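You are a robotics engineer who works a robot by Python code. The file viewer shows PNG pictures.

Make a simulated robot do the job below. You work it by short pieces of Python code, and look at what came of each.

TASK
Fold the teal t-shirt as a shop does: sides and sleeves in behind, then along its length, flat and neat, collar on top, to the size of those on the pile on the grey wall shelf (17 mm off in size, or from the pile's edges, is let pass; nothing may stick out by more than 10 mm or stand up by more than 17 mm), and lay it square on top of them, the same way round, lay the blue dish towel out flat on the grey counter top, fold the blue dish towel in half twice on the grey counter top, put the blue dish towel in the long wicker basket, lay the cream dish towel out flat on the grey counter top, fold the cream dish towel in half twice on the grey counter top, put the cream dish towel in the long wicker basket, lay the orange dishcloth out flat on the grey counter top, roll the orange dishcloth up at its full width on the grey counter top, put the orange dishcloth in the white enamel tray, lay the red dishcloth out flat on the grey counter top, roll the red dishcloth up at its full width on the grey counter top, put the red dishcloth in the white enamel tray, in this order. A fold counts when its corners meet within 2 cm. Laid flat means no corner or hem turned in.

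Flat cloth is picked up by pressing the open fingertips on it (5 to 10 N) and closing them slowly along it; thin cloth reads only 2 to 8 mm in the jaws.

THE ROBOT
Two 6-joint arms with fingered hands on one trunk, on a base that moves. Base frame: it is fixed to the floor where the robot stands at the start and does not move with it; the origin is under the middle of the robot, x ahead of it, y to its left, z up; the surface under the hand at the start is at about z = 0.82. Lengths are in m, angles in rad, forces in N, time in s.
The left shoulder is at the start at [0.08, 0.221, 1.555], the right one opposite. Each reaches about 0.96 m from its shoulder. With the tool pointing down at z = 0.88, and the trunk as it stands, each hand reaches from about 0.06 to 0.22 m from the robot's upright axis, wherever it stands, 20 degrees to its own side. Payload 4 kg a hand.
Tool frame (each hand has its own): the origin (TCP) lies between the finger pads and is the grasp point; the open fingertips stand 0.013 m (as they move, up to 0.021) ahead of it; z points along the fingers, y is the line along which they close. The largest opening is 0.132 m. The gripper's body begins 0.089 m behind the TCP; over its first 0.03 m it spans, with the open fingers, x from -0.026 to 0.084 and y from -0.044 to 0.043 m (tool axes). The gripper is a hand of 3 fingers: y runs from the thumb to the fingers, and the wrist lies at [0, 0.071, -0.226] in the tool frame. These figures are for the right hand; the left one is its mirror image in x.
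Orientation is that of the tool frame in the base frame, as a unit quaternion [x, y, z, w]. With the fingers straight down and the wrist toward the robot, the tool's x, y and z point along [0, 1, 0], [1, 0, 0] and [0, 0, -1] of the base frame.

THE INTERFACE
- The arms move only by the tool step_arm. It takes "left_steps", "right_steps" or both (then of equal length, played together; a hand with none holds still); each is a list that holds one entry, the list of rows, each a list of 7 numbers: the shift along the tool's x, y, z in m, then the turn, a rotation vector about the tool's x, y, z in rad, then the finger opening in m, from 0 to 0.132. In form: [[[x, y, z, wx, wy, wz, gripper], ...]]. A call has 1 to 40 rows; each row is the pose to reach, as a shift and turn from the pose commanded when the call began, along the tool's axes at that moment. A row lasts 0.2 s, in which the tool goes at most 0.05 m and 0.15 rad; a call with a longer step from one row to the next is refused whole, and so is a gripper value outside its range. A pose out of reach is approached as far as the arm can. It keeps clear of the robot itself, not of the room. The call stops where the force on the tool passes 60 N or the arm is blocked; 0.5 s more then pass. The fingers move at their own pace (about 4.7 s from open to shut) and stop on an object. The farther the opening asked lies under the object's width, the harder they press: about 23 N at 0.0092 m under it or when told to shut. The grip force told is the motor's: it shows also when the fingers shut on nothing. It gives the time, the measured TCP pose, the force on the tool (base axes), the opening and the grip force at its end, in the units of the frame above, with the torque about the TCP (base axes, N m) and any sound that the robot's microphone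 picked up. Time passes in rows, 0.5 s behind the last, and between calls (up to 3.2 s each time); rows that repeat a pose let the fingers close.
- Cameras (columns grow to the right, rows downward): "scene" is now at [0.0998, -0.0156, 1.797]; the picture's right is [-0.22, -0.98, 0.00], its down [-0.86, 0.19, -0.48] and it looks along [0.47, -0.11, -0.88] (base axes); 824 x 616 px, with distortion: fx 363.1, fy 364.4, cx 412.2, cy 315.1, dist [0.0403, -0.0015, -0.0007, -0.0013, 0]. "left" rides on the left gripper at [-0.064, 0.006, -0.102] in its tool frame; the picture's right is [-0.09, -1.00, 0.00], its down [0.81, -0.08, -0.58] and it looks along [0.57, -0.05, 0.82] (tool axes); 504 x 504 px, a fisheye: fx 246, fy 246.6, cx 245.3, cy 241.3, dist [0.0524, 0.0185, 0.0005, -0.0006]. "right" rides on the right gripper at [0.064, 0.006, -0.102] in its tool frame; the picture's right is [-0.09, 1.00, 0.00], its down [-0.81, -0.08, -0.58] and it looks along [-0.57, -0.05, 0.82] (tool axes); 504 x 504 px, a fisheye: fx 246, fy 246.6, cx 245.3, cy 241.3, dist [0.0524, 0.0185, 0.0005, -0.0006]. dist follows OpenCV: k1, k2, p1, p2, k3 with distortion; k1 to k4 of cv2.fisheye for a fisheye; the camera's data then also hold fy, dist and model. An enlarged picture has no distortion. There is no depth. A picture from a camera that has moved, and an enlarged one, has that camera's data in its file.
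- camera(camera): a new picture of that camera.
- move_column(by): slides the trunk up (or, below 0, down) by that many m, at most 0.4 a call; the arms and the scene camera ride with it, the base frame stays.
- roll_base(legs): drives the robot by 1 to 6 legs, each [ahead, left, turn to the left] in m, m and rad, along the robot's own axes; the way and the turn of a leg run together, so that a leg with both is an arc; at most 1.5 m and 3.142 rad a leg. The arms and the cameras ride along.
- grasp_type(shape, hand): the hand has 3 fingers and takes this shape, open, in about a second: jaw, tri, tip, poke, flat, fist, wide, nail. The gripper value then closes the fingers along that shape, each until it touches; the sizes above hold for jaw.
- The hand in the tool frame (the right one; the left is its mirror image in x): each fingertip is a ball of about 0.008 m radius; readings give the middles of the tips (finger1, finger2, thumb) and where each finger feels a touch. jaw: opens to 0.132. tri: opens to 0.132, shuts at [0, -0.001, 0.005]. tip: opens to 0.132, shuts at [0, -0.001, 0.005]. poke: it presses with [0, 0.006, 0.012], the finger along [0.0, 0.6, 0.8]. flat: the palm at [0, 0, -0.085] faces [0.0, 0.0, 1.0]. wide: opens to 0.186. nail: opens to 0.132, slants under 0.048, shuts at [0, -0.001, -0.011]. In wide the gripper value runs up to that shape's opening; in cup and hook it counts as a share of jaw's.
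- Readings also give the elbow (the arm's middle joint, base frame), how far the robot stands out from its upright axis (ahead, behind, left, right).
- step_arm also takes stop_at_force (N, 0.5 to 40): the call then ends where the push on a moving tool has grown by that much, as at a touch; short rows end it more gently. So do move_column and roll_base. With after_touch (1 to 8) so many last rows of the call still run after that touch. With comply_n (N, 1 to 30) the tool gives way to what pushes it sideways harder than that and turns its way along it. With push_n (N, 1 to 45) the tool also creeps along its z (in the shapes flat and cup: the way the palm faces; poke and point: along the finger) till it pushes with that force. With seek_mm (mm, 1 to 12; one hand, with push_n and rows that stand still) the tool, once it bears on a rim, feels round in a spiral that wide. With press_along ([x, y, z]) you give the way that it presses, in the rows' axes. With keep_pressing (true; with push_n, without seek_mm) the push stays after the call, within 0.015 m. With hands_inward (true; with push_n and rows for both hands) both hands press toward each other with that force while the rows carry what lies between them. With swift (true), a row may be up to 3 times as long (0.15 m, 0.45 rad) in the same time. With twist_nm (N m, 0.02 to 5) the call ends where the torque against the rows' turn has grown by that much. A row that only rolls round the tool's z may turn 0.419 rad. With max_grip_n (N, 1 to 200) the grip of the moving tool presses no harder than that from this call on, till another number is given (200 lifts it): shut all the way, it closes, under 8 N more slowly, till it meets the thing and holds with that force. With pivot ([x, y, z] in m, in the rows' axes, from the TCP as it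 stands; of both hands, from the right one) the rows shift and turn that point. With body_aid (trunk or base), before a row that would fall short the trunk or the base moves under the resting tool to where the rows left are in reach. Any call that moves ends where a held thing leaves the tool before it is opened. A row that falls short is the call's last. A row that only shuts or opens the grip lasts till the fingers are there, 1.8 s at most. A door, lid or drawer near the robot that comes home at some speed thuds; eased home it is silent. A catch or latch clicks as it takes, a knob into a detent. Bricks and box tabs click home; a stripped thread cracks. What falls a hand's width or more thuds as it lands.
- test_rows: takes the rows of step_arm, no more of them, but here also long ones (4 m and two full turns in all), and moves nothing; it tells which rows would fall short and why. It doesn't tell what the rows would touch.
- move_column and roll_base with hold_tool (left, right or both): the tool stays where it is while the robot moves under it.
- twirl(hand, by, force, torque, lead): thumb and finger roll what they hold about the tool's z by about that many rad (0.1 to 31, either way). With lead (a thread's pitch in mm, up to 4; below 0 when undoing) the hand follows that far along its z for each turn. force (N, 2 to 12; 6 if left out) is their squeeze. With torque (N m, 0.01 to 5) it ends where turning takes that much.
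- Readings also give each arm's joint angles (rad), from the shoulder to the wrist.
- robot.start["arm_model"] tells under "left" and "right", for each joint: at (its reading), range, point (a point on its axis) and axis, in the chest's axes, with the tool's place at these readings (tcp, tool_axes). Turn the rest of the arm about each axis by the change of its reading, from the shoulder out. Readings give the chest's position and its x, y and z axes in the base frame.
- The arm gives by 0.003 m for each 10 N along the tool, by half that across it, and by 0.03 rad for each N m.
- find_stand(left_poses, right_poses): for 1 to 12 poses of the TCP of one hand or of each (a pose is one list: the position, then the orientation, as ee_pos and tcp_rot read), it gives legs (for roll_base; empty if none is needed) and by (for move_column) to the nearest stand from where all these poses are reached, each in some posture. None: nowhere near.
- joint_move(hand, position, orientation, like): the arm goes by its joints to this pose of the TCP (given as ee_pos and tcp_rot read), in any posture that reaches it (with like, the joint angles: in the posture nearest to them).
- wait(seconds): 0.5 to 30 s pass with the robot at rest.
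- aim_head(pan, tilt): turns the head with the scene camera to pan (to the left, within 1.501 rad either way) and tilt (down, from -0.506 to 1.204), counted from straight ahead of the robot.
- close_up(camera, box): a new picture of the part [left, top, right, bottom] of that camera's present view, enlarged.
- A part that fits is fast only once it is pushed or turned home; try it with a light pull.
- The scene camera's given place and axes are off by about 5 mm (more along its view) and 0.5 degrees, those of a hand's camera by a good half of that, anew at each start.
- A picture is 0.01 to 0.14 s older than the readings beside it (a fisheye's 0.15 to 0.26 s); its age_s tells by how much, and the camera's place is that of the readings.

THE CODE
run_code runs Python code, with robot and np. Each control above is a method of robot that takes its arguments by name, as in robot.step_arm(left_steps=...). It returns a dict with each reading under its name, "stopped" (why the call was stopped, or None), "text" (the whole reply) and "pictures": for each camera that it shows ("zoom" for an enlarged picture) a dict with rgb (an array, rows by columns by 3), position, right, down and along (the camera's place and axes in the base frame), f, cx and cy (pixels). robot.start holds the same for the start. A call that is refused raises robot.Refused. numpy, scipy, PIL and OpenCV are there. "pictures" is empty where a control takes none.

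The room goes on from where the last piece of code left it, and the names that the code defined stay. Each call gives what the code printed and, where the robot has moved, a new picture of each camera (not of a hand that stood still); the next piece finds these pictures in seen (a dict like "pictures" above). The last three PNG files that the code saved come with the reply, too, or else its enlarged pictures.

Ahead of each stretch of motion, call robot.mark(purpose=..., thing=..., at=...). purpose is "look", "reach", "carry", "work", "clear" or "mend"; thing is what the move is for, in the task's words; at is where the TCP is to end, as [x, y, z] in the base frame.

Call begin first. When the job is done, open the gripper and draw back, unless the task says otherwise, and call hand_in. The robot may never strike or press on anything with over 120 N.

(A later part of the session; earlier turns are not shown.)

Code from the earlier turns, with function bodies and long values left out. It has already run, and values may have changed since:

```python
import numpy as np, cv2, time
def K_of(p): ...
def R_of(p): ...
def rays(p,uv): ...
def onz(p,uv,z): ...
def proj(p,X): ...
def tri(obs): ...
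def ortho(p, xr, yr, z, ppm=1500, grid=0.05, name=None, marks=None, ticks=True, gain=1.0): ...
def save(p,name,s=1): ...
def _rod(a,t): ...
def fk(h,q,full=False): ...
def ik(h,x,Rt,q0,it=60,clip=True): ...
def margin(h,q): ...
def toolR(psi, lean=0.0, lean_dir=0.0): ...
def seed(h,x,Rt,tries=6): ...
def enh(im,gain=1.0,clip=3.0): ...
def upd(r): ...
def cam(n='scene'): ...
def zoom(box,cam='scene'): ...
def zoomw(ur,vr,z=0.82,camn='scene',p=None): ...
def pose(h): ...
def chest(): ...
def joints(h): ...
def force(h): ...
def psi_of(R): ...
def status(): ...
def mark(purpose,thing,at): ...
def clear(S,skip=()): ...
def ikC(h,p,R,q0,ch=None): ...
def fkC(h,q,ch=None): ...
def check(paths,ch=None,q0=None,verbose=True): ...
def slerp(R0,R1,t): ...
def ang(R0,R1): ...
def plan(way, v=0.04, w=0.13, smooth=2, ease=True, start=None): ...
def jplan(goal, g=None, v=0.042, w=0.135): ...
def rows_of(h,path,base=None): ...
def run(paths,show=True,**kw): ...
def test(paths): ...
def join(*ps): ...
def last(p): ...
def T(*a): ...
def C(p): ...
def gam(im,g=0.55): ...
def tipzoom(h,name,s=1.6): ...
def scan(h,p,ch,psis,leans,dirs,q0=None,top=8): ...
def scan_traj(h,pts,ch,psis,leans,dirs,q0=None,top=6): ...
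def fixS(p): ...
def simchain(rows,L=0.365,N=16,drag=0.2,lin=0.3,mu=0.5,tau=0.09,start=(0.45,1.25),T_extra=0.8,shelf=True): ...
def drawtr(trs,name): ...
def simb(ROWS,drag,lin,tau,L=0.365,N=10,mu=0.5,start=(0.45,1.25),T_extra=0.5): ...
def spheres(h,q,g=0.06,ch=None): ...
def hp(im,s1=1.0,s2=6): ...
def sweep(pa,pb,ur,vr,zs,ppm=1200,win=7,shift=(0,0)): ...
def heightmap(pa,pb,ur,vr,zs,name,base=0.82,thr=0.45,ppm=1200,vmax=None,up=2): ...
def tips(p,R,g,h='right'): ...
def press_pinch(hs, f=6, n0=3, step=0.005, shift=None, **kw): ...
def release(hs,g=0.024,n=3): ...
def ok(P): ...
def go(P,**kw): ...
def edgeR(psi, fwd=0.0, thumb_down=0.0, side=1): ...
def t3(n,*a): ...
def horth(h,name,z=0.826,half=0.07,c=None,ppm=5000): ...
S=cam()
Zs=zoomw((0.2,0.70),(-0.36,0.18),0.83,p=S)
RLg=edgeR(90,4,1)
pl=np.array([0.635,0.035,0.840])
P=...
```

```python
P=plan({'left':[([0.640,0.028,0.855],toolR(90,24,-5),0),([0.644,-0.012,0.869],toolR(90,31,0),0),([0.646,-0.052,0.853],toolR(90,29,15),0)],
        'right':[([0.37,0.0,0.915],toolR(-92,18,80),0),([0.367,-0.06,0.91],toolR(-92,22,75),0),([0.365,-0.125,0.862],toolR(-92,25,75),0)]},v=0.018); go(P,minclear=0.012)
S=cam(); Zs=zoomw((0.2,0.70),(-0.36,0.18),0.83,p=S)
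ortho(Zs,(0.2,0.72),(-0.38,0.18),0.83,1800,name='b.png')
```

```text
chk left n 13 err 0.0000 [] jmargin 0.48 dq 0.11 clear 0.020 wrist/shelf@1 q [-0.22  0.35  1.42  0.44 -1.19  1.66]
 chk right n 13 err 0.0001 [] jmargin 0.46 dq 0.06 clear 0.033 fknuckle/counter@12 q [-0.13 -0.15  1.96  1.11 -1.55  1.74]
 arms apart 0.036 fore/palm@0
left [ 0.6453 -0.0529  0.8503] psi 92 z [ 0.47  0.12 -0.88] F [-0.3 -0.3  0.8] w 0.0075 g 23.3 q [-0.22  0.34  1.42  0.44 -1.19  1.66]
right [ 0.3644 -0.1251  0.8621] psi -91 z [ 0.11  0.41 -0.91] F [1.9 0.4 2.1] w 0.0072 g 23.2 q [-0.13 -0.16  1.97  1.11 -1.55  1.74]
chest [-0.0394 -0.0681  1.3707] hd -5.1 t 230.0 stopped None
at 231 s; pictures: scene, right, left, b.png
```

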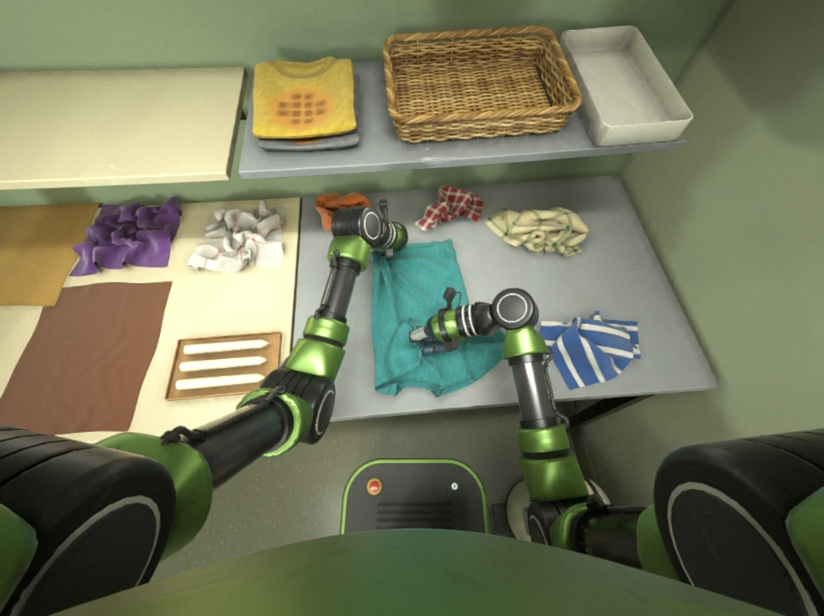

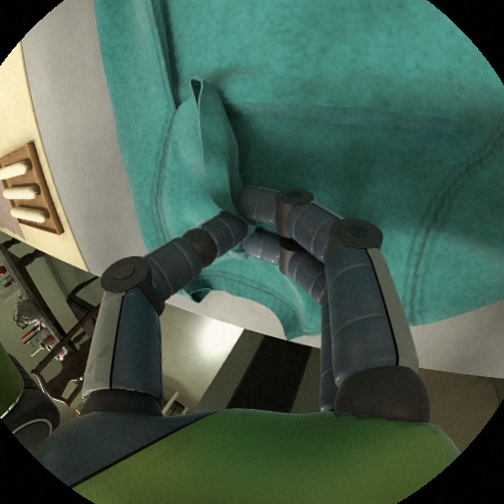

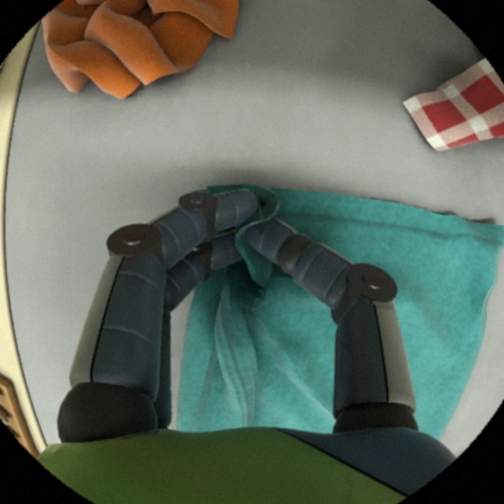

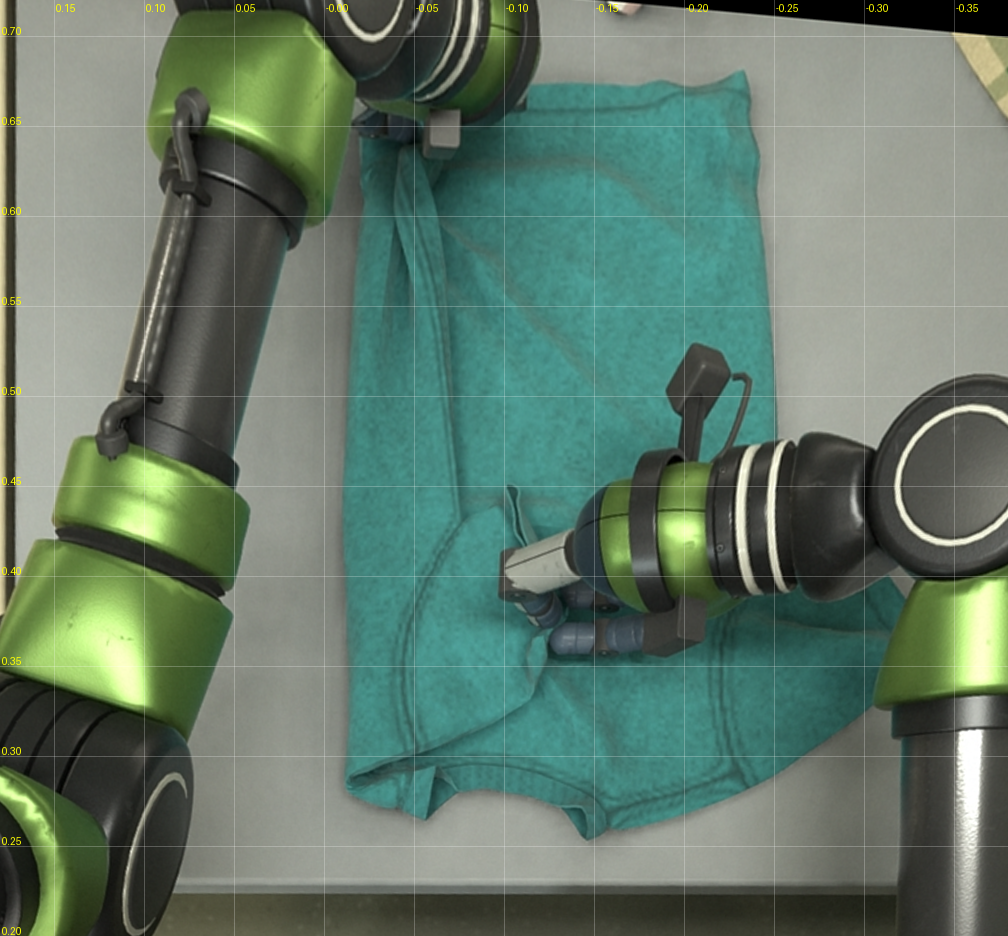

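```python
P=plan({'left':[([0.647,-0.052,0.846],toolR(90,27,20),0)],'right':[([0.365,-0.134,0.847],toolR(-92,28,78),0)]},v=0.008); go(P,show=False)
pl,RL=pose('left'); pr,RR=pose('right')
mark('clear','teal t-shirt',[0.40,-0.30,0.92])
P={'left':[(pl+[0,-0.004*i,0],RL,g) for i,g in ((1,0.014),(2,0.02),(3,0.026),(5,0.028),(7,0.028))],'right':[(pr+[0,-0.004*i,0.0012*i],RR,g) for i,g in ((1,0.014),(2,0.02),(3,0.026),(5,0.028),(7,0.028))]}
P=join(P,plan({'left':[(pl+[-0.015,-0.034,0.025],toolR(90,30,5),0.028),([0.50,-0.04,0.90],toolR(90,22,-15),0.028),([0.42,0.03,0.92],toolR(90,15,-40),0.028)],
  'right':[(pr+[0,-0.04,0.03],RR,0.028),([0.40,-0.28,0.91],toolR(-92,20,40),0.028),([0.48,-0.40,0.91],toolR(-92,25,25),0.028)]},v=[0.015,0.04,0.04],start=last(P)))
go(P)
S=cam(); Zs=zoomw((0.2,0.70),(-0.36,0.1),0.83,p=S)
ortho(Zs,(0.2,0.72),(-0.38,0.1),0.83,1800,name='b.png')
```

```text
chk left n 5 err 0.0001 [] jmargin 0.80 dq 0.02 clear 0.027 wrist/shelf@4 q [-0.23  0.38  1.36  0.42 -1.21  1.69]
 chk right n 5 err 0.0000 [] jmargin 0.44 dq 0.03 clear 0.015 fknuckle/counter@4 q [-0.07 -0.15  1.89  1.18 -1.57  1.66]
 arms apart 0.129 fore/tknuckle@0
 chk left n 17 err 0.0001 [] jmargin 0.27 dq 0.13 clear 0.026 wrist/shelf@6 q [ 0.06 -0.09  2.17  0.88 -1.74  1.83]
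 chk right n 17 err 0.0001 [] jmargin 0.10 dq 0.08 clear 0.014 fknuckle/counter@0 q [ 0.43  0.17  1.78  1.03 -1.91  1.33]
 arms apart 0.132 palm/tknuckle@9
left [0.4189 0.0292 0.9198] psi 89 z [ 0.2  -0.17 -0.97] F [-0.1 -1.4  0.2] w 0.0283 g 0.2 q [ 0.06 -0.1   2.18  0.88 -1.73  1.83]
right [ 0.4806 -0.3999  0.9092] psi -89 z [ 0.38  0.19 -0.91] F [0.6 1.  0.1] w 0.029 g 0.1 q [ 0.43  0.18  1.78  1.04 -1.92  1.34]
chest [-0.0398 -0.0685  1.3707] hd -5.1 t 239.5 stopped None
at 240 s; pictures: scene, right, left, b.png
```

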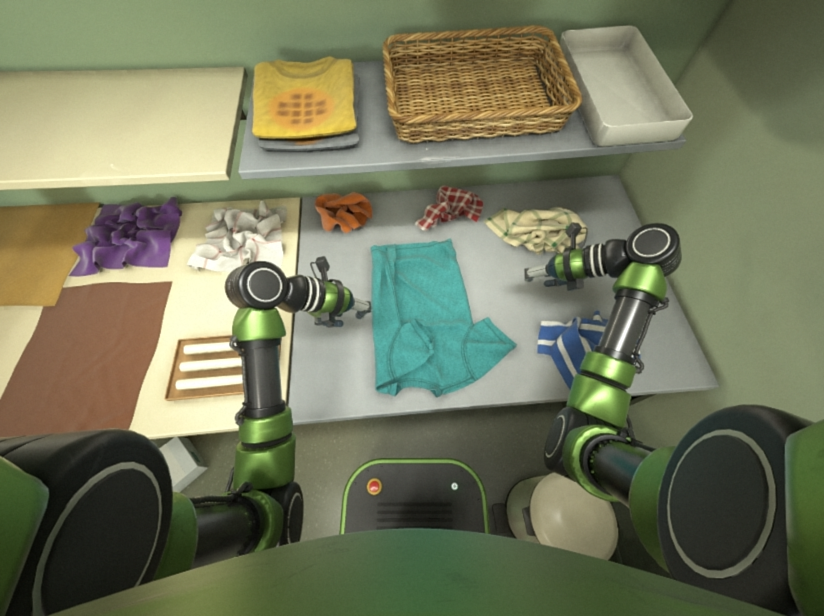

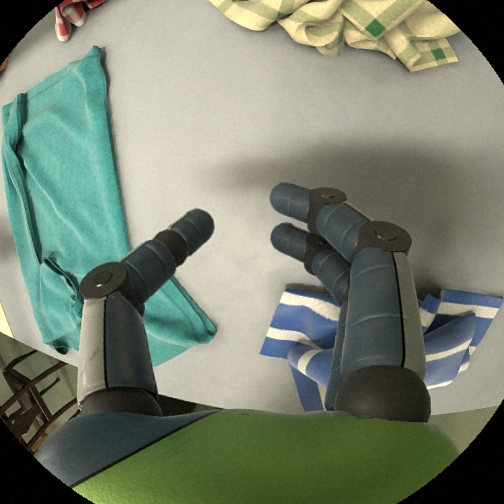

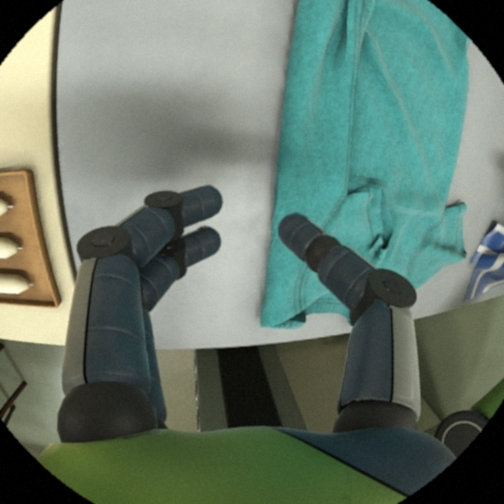

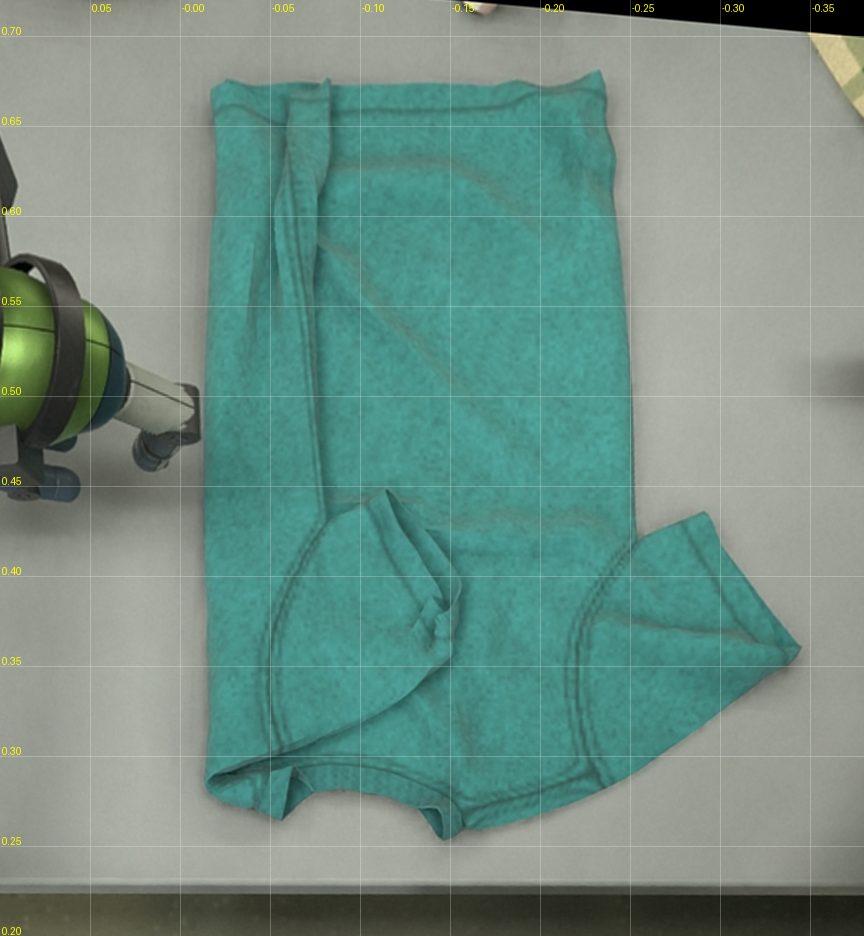

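```python
Lc=cam('left'); Zl2=zoom([255,0,480,345],'left'); Za3=zoomw((0.25,0.69),(-0.2,0.02),0.83,p=S)
_=heightmap(Za3,Zl2,(0.25,0.69),(-0.2,0.02),np.arange(0.816,0.865,0.001),'b.png',vmax=0.04)
Zc=zoomw((0.33,0.46),(-0.17,-0.08),0.835,p=S); save(enh(Zc['rgb'],clip=2),'a.png',1.2)
```

```text
shift -0.005 median z 0.838
at 240 s; pictures: b.png, a.png
```

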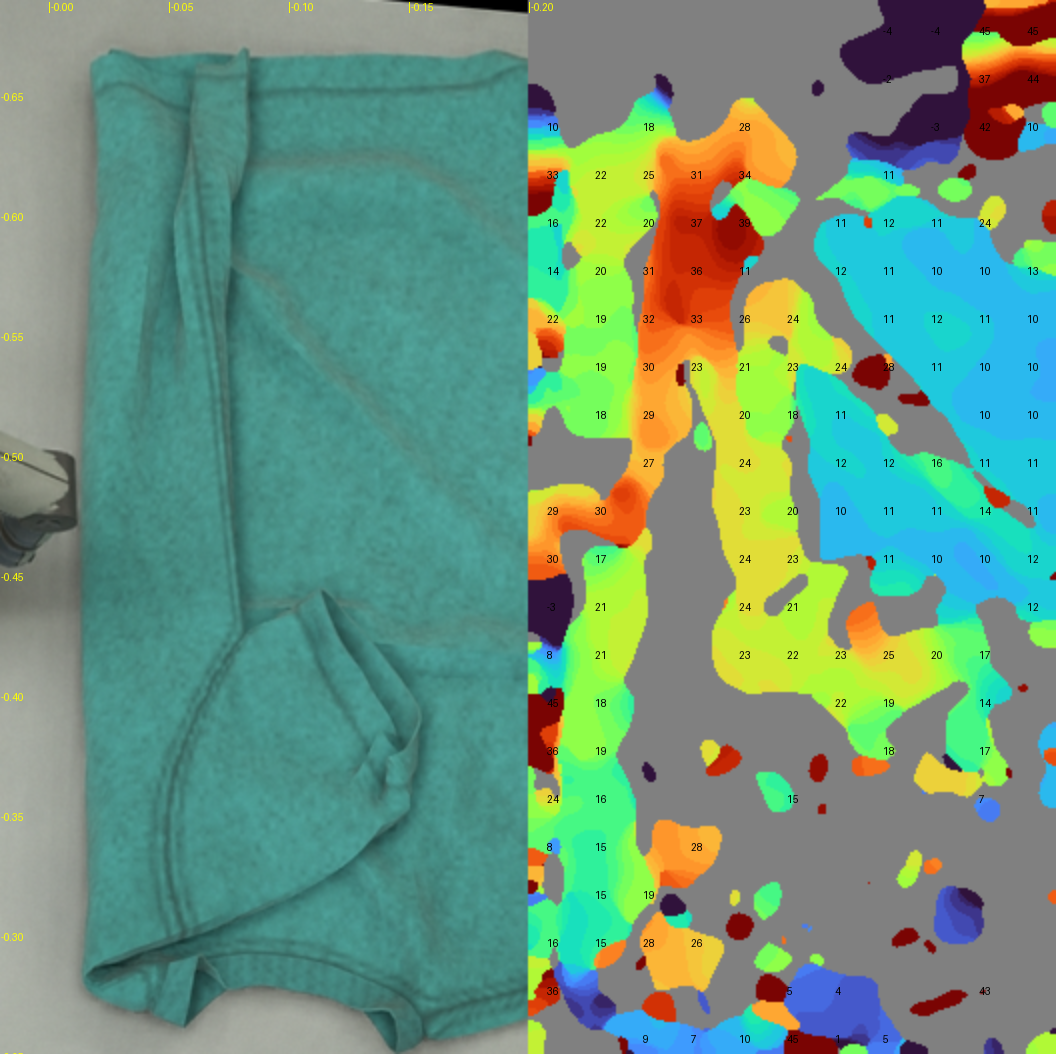

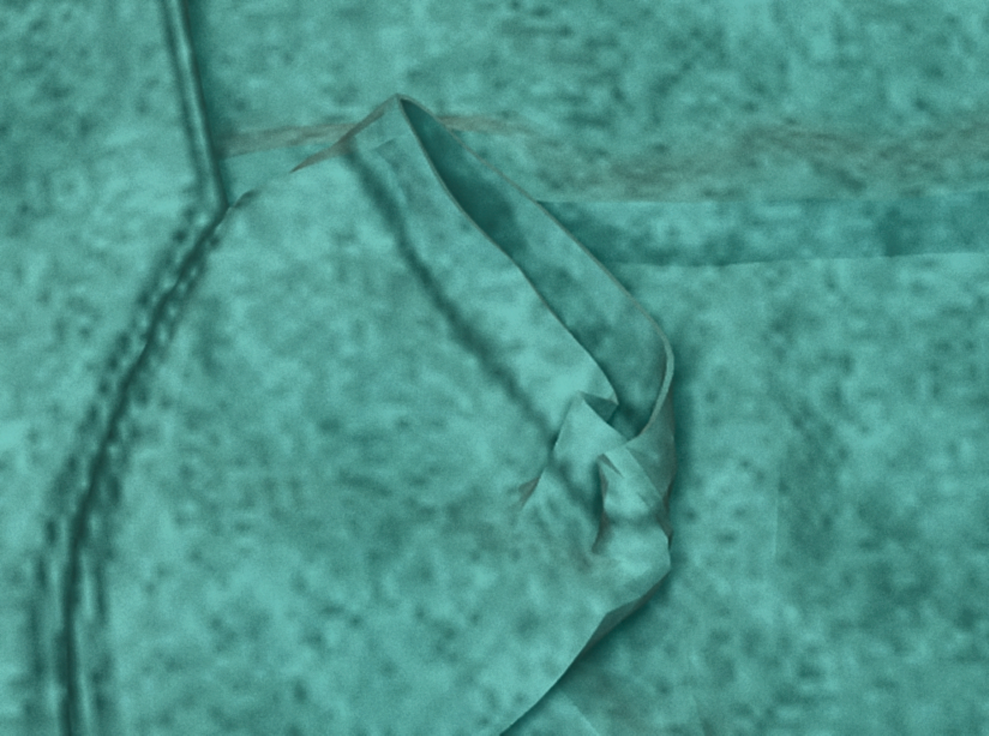

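```python
RLg=edgeR(90,0,5); pl=np.array([0.360,-0.326,0.839])
mark('reach','teal t-shirt right sleeve',pl)
P=plan({'left':[([0.375,-0.24,0.895],toolR(90),0.028),(pl+[0,0.003,0.025],RLg,0.028),(pl,RLg,0.028)],
        'right':[([0.545,-0.42,0.90],toolR(-90,27,30),0.03),(None,None,None),(None,None,None)]},v=[0.045,0.04,0.015]); go(P,show=False)
tipzoom('left','a.png')
press_pinch(['left'],f=6,max_grip_n=9); tipzoom('left','b.png')
```

```text
chk left n 13 err 0.0000 [] jmargin 0.29 dq 0.14 clear 0.030 tknuckle/counter@12 q [-0.86  0.39  1.39  0.36 -1.28  2.5 ]
 chk right n 13 err 0.0001 [] jmargin 0.09 dq 0.05 clear 0.066 wrist/shelf@8 q [ 0.42  0.36  1.48  1.05 -1.86  1.22]
 arms apart 0.065 palm/fore@10
left [ 0.3602 -0.3241  0.8326] psi 90 z [-0.    0.09 -1.  ] F [-0.2  1.   6.5] w 0.009 g 9.2 q [-0.86  0.38  1.39  0.36 -1.27  2.5 ]
right [ 0.5452 -0.4196  0.9006] psi -87 z [ 0.4   0.22 -0.89] F [ 1.2  0.9 -0.3] w 0.0293 g 0.0 q [ 0.42  0.34  1.5   1.04 -1.86  1.22]
chest [-0.0398 -0.0693  1.3707] hd -5.1 t 246.7 stopped None
left tips [[-0.0114, 0.0071, 0.0029], [0.0117, 0.0082, 0.0036], [-0.0006, -0.0058, 0.0012]]
at 247 s; pictures: scene, right, left, a.png, b.png
```

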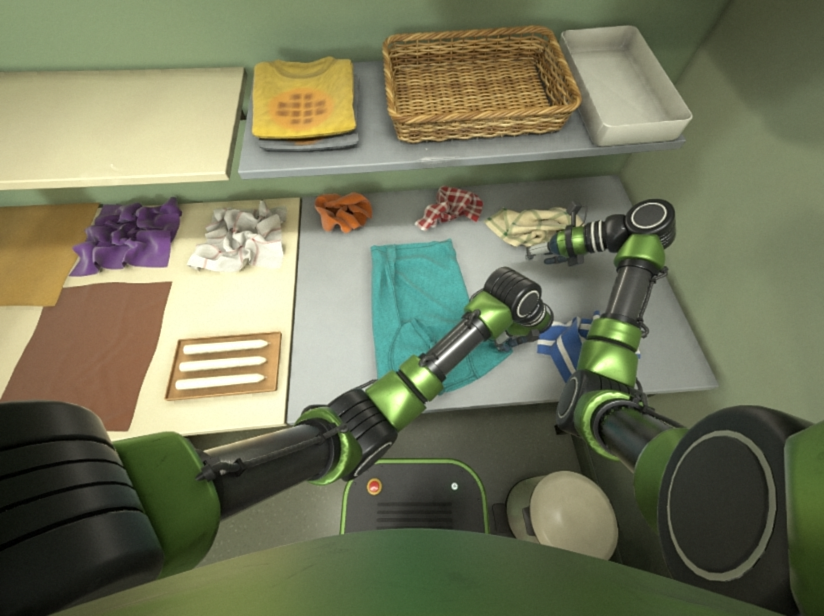

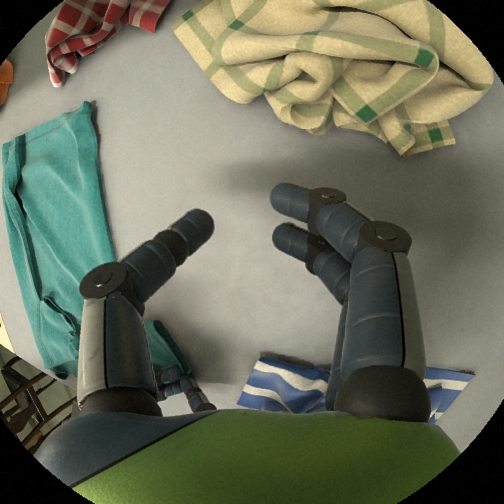

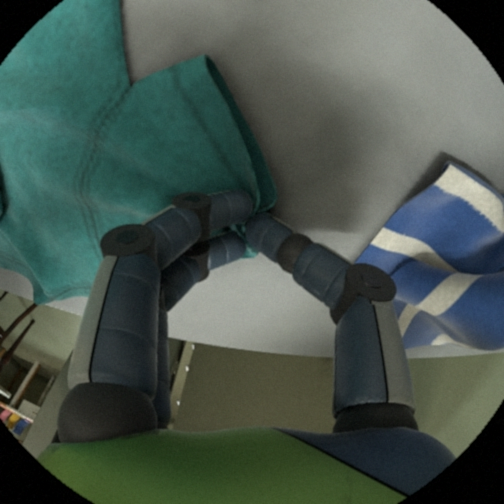

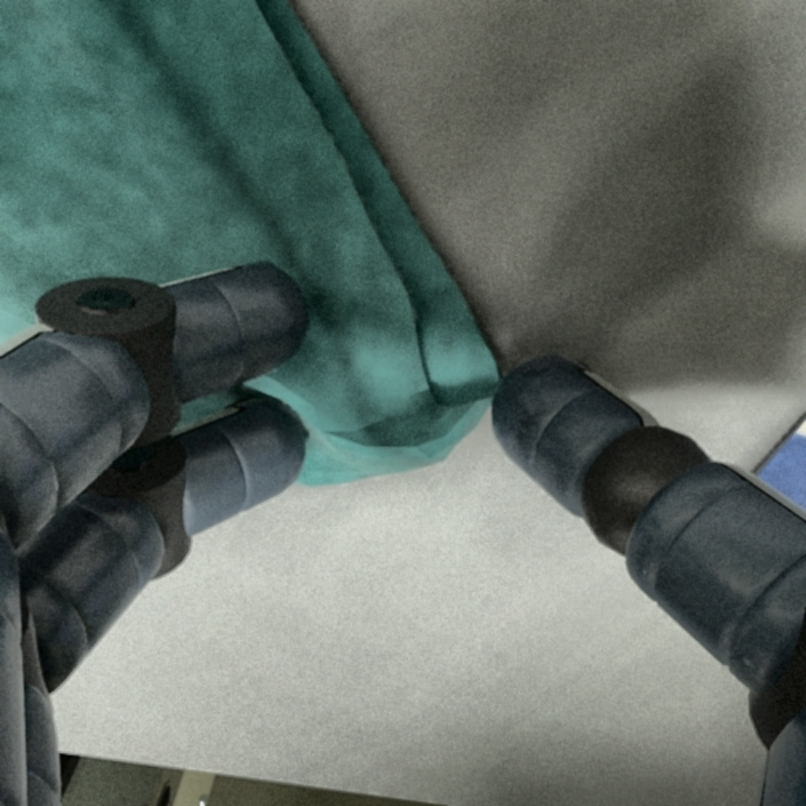

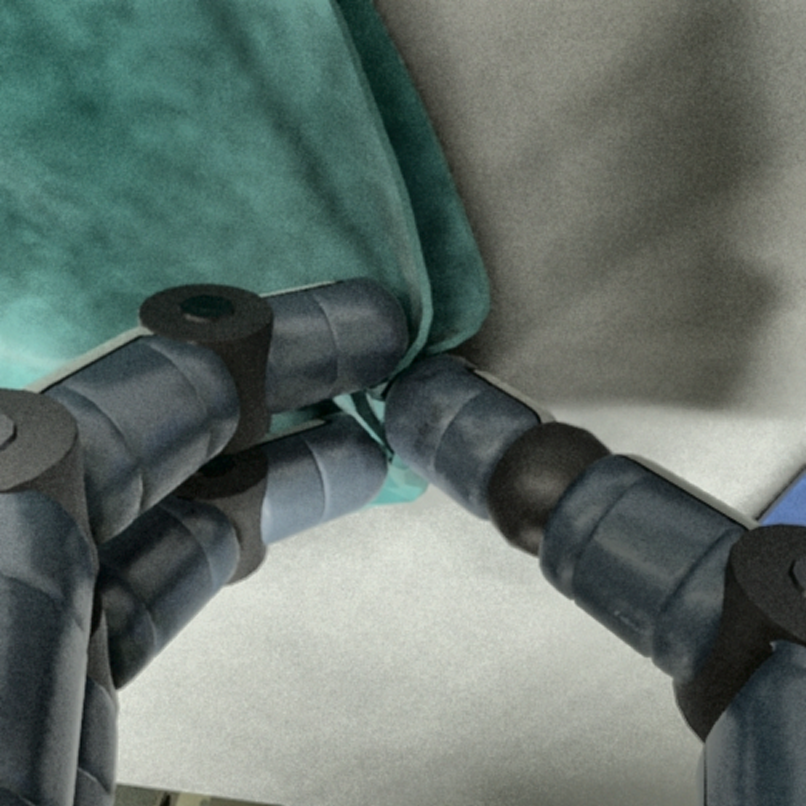

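```python
mark('work','teal t-shirt right side',[0.36,-0.24,0.90])
P=plan({'left':[([0.36,-0.305,0.868],toolR(90),0),([0.36,-0.24,0.897],toolR(92,15,-88),0)],'right':[([0.57,-0.36,0.885],toolR(-90,27,25),0.03),([0.635,-0.255,0.856],toolR(-90,22,15),0.03)]},v=0.025); go(P,show=False)
r=upd(robot.move_column(by=-0.035,hold_tool='both')); status()
horth('right','a.png',0.828,c=(0.64,-0.22))
S=cam(); Zs=zoomw((0.2,0.70),(-0.36,0.1),0.83,p=S)
ortho(Zs,(0.2,0.72),(-0.38,0.1),0.83,1500,name='b.png')
```

```text
chk left n 10 err 0.0001 [] jmargin 0.51 dq 0.07 clear 0.028 tknuckle/counter@0 q [-0.62  0.07  1.89  0.68 -1.27  2.35]
 chk right n 10 err 0.0001 [] jmargin 0.16 dq 0.05 clear 0.025 wrist/shelf@9 q [ 0.01  0.45  1.26  0.83 -1.47  1.35]
 arms apart 0.030 palm/fore@6
left [ 0.3598 -0.2395  0.8952] psi 92 z [ 0.01 -0.26 -0.97] F [-0.3 -1.3 -0.6] w 0.0078 g 9.1 q [-0.63  0.09  1.97  0.66 -1.35  2.42]
right [ 0.6356 -0.2551  0.8571] psi -89 z [ 0.36  0.1  -0.93] F [ 0.4  0.2 -0.1] w 0.0293 g 0.2 q [ 0.01  0.45  1.37  0.84 -1.54  1.43]
chest [-0.0389 -0.0687  1.3359] hd -5.1 t 250.4 stopped None
at 250 s; pictures: scene, right, left, a.png, b.png
```

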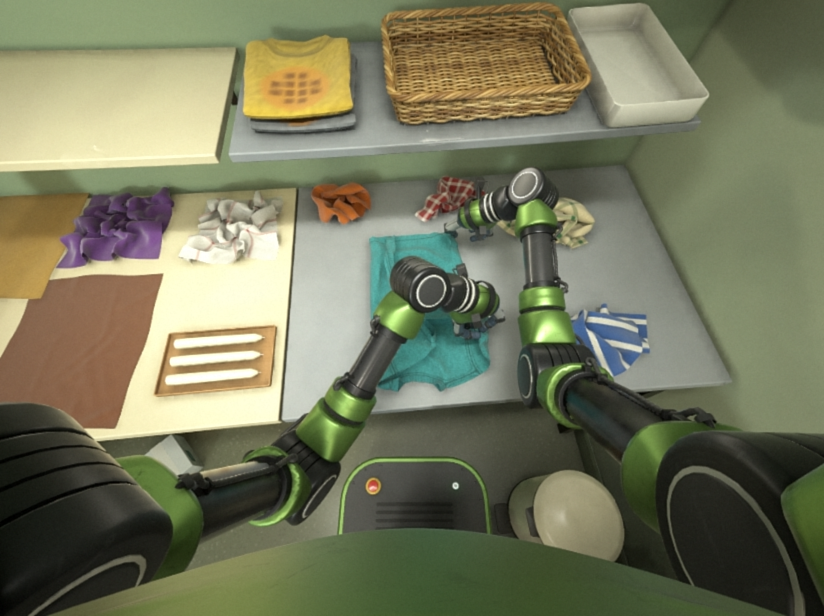

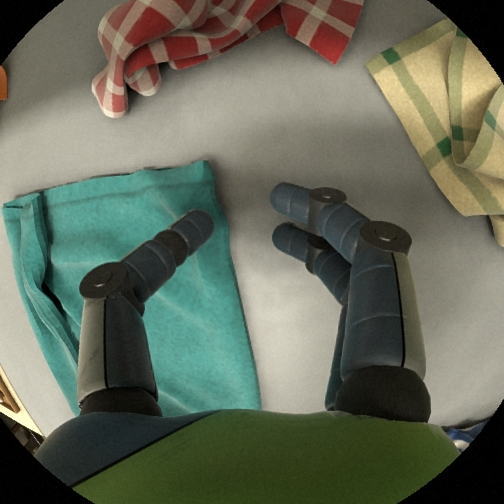

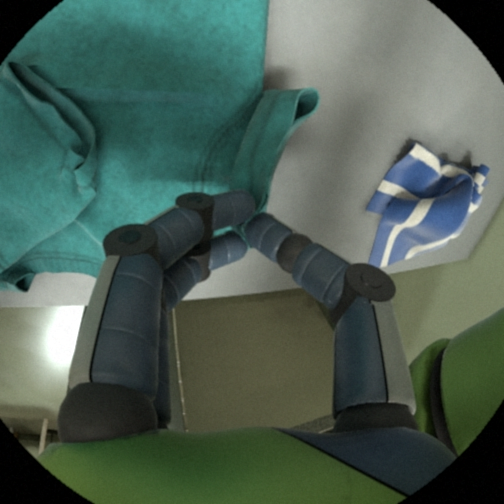

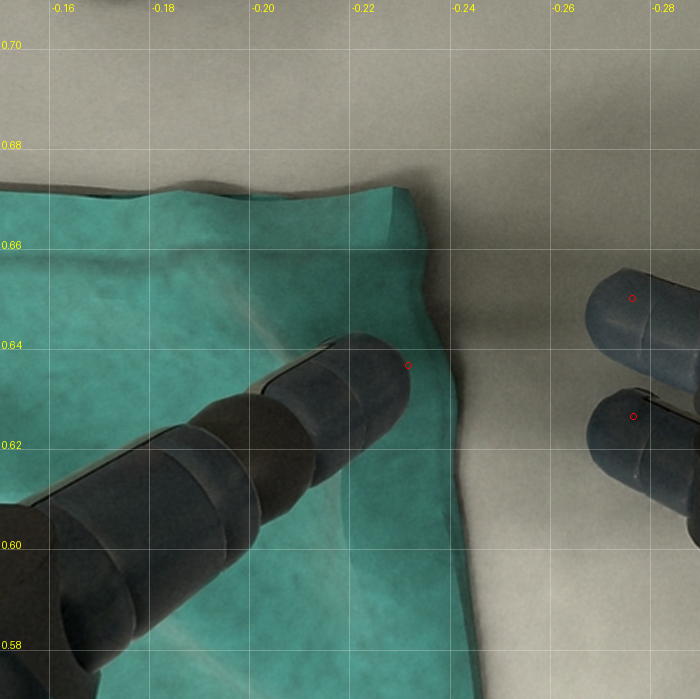

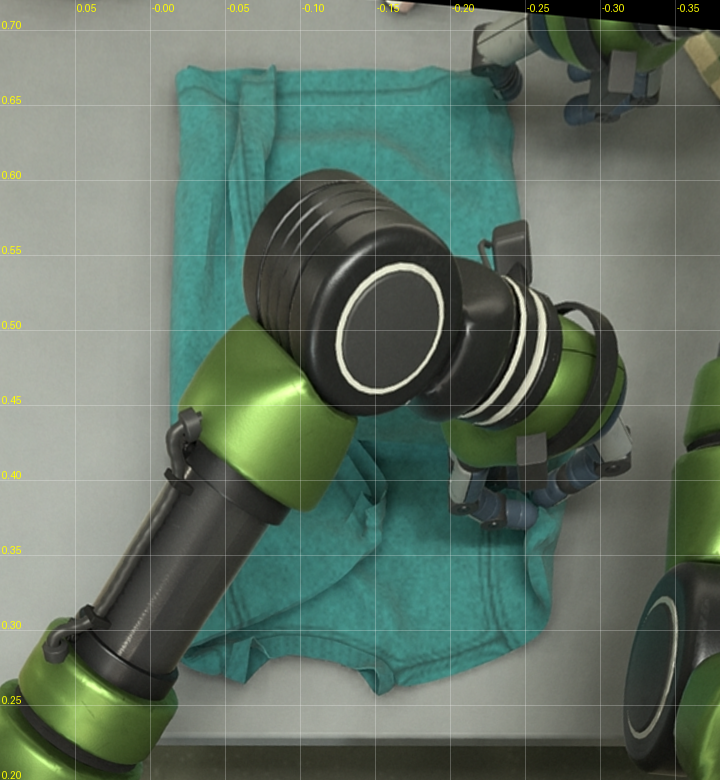

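```python
RRg=edgeR(-90,5,1); pr=np.array([0.650,-0.227,0.840])
mark('reach','teal t-shirt hem corner',pr)
P=plan({'right':[(pr+[0,-0.004,0.011],edgeR(-90,12,0),0.03),(pr,RRg,0.03)],'left':[([0.36,-0.21,0.905],toolR(92,20,-88),0),([0.36,-0.2,0.908],None,0)]},v=0.014); go(P,show=False)
press_pinch(['right'],f=6,max_grip_n=9); tipzoom('right','b.png')
```

```text
chk right n 6 err 0.0000 [] jmargin 0.43 dq 0.11 clear 0.013 wrist/shelf@3 q [-0.09  0.69  0.97  0.68 -1.58  1.57]
 chk left n 6 err 0.0001 [] jmargin 0.50 dq 0.04 clear 0.077 fknuckle/counter@0 q [-0.5   0.01  2.07  0.8  -1.37  2.34]
 arms apart 0.032 palm/fore@0
left [ 0.3602 -0.2011  0.9075] psi 92 z [ 0.01 -0.34 -0.94] F [-0.1 -1.4 -0.2] w 0.0078 g 9.0 q [-0.51  0.01  2.07  0.8  -1.37  2.34]
right [ 0.6516 -0.228   0.8331] psi -90 z [ 0.09 -0.02 -1.  ] F [-0.3 -0.6  6.2] w 0.0109 g 8.8 q [-0.09  0.69  0.96  0.67 -1.56  1.57]
chest [-0.0394 -0.0682  1.336 ] hd -5.1 t 256.9 stopped None
right tips [[0.0119, 0.0068, 0.004], [-0.0122, 0.0081, 0.004], [-0.0005, -0.0093, 0.0019]]
at 257 s; pictures: scene, right, left, b.png
```

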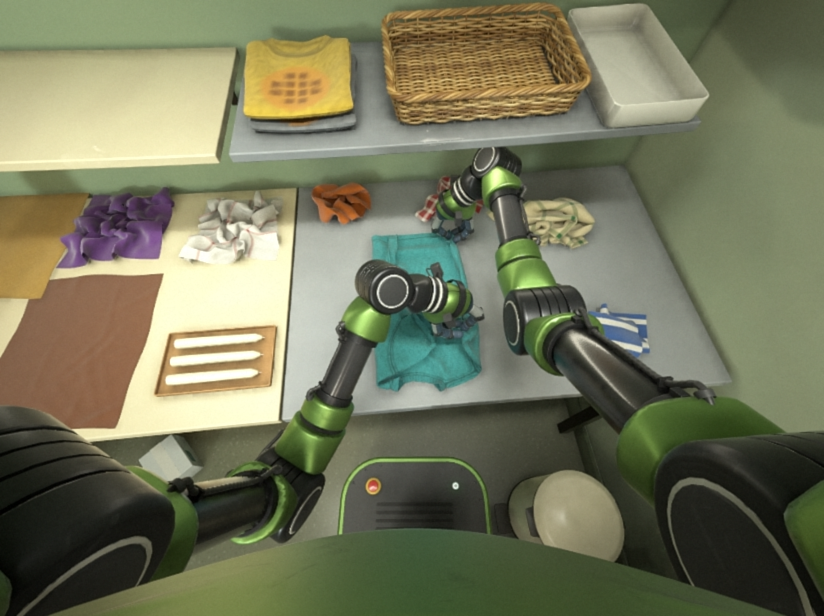

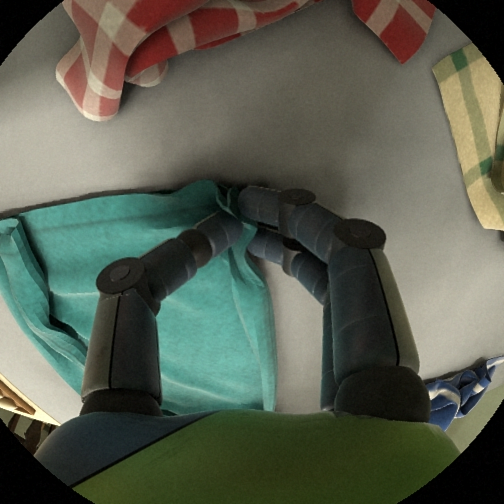

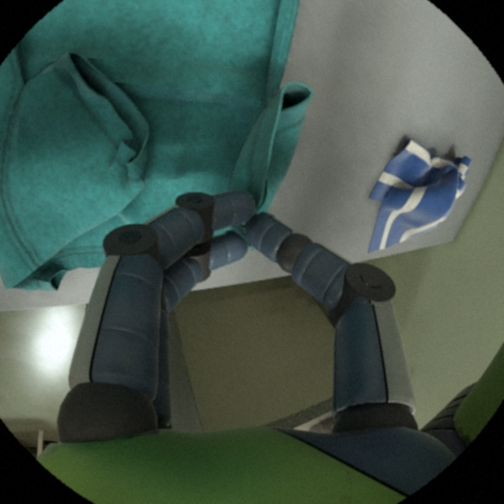

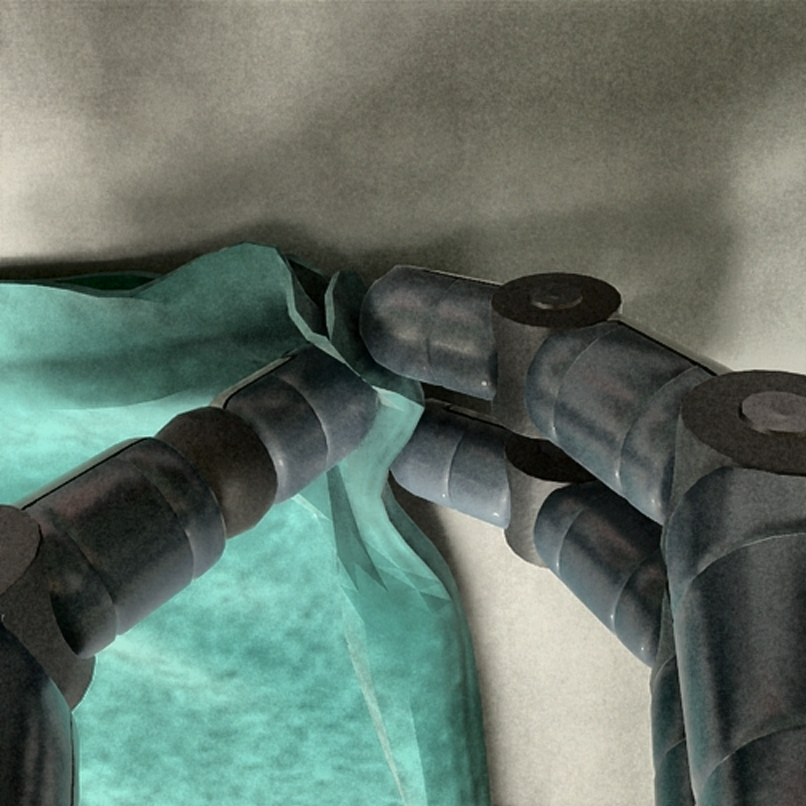

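```python
import inspect, time
status()
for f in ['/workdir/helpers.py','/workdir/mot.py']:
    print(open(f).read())
S=cam(); Zs=zoomw((0.2,0.70),(-0.36,0.1),0.83,p=S); ortho(Zs,(0.2,0.72),(-0.38,0.1),0.83,1800,name='b.png')
save(S['rgb'],'a.png')
```

```text
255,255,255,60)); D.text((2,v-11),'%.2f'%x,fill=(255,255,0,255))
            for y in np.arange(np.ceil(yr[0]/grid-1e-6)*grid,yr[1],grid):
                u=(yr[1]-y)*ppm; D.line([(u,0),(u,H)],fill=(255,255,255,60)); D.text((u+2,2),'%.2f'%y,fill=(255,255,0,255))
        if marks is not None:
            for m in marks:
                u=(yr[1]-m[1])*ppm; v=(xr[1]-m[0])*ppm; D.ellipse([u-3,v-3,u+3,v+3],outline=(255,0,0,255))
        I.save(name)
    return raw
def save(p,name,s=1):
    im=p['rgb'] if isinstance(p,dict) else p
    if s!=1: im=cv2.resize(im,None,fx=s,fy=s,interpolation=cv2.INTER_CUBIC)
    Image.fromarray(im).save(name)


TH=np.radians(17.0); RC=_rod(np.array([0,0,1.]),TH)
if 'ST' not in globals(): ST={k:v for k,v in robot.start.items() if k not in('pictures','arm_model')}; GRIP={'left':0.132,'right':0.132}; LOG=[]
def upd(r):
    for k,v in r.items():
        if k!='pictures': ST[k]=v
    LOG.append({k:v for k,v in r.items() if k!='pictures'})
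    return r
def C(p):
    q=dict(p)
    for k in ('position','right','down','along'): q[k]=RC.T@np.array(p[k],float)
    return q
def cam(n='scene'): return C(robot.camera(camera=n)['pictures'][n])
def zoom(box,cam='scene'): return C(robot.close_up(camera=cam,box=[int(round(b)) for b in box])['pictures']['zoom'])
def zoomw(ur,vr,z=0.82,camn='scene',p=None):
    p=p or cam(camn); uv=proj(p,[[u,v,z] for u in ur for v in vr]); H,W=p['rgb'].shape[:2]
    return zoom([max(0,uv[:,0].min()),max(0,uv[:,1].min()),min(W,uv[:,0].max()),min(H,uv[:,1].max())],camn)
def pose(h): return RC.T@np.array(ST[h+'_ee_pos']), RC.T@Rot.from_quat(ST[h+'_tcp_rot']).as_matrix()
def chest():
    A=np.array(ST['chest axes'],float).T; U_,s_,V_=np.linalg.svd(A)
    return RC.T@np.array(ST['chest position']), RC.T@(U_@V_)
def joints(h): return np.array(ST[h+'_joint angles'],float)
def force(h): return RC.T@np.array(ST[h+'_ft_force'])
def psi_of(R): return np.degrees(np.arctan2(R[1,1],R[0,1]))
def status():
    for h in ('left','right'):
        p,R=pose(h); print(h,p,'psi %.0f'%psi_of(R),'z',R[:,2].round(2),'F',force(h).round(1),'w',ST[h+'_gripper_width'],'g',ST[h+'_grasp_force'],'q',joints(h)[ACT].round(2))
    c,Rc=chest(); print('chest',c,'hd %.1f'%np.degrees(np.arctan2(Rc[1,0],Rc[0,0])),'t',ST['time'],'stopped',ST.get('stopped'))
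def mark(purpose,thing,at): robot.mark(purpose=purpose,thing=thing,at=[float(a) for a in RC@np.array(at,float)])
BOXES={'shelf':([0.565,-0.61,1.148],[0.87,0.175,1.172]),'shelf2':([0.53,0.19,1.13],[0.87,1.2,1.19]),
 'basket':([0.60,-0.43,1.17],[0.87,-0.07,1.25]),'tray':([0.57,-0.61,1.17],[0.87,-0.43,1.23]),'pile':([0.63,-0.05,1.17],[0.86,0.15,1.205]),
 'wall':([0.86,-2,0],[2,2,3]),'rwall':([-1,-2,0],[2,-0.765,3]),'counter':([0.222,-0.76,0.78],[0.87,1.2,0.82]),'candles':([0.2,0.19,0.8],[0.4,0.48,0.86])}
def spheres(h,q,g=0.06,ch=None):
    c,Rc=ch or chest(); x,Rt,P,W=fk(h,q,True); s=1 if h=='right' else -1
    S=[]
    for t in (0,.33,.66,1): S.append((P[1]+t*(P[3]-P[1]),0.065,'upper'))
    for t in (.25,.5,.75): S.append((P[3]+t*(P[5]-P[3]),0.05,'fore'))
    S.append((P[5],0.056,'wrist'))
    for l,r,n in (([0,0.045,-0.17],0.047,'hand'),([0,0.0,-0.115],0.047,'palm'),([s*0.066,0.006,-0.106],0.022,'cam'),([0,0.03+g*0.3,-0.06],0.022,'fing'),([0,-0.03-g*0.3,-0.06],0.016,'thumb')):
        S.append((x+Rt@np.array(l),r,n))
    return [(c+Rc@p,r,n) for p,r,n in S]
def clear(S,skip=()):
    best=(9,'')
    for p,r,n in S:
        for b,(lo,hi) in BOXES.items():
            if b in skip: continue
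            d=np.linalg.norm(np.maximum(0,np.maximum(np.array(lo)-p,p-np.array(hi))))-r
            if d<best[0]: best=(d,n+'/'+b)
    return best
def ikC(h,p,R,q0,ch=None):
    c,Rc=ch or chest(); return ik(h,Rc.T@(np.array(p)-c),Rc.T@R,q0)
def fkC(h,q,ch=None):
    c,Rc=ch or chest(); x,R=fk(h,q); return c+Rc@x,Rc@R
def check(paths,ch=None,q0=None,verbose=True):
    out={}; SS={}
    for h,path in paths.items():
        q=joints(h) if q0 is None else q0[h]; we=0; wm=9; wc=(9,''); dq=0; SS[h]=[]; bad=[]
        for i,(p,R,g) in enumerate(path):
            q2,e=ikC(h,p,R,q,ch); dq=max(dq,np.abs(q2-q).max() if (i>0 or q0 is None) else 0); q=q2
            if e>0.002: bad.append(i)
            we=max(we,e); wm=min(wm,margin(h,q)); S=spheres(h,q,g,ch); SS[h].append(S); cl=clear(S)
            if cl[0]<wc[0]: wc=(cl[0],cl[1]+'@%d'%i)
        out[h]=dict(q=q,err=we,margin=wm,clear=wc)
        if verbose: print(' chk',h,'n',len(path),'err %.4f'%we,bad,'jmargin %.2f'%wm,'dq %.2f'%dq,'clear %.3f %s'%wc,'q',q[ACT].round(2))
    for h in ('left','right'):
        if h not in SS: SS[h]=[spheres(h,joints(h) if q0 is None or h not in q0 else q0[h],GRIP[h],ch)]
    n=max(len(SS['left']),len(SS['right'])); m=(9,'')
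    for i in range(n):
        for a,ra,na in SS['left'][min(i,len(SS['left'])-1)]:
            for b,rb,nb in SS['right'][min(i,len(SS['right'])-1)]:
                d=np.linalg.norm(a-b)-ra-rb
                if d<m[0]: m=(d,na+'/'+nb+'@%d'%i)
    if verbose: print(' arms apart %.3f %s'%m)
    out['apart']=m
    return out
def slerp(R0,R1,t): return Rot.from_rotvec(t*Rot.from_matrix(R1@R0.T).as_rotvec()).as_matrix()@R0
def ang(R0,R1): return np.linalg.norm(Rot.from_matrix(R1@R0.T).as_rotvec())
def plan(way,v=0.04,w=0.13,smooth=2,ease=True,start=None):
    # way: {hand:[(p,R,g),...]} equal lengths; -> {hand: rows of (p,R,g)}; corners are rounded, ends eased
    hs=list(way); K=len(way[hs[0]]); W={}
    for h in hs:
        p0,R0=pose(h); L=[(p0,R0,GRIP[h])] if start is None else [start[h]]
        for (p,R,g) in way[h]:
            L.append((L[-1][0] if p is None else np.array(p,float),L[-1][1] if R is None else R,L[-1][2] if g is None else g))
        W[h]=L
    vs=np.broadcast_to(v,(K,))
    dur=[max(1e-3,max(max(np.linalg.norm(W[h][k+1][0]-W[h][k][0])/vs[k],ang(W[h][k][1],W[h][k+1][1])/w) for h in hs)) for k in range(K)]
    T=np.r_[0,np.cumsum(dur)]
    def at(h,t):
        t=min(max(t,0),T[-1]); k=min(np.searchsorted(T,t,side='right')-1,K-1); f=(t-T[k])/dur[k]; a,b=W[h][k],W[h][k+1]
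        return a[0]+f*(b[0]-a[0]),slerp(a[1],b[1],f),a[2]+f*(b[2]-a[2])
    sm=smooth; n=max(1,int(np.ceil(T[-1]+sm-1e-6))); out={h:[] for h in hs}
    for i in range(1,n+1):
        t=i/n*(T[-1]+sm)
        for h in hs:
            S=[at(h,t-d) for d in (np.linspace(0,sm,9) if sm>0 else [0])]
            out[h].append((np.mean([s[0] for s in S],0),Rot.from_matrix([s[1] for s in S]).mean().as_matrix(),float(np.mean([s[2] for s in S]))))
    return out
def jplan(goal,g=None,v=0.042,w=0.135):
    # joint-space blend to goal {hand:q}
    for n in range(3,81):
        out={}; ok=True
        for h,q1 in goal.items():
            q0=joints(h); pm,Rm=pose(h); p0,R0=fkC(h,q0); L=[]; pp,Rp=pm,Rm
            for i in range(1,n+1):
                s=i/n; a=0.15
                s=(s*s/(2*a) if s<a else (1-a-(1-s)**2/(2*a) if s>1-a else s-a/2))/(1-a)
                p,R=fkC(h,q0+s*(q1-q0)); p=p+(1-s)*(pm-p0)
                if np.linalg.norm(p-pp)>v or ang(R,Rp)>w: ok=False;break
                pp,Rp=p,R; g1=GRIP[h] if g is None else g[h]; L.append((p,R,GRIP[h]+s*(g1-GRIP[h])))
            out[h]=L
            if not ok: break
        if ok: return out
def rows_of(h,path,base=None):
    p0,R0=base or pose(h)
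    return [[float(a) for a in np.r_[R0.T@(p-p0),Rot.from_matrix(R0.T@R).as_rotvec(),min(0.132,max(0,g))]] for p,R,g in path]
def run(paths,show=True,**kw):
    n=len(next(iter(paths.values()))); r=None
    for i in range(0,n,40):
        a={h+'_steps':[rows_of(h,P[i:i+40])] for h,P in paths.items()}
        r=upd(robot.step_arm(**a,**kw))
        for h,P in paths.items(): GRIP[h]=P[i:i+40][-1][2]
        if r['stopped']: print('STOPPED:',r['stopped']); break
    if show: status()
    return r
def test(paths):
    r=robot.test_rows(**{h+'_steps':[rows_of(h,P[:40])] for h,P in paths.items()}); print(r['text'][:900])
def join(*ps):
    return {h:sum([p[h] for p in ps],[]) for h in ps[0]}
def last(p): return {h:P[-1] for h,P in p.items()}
at 257 s; pictures: b.png, a.png
```

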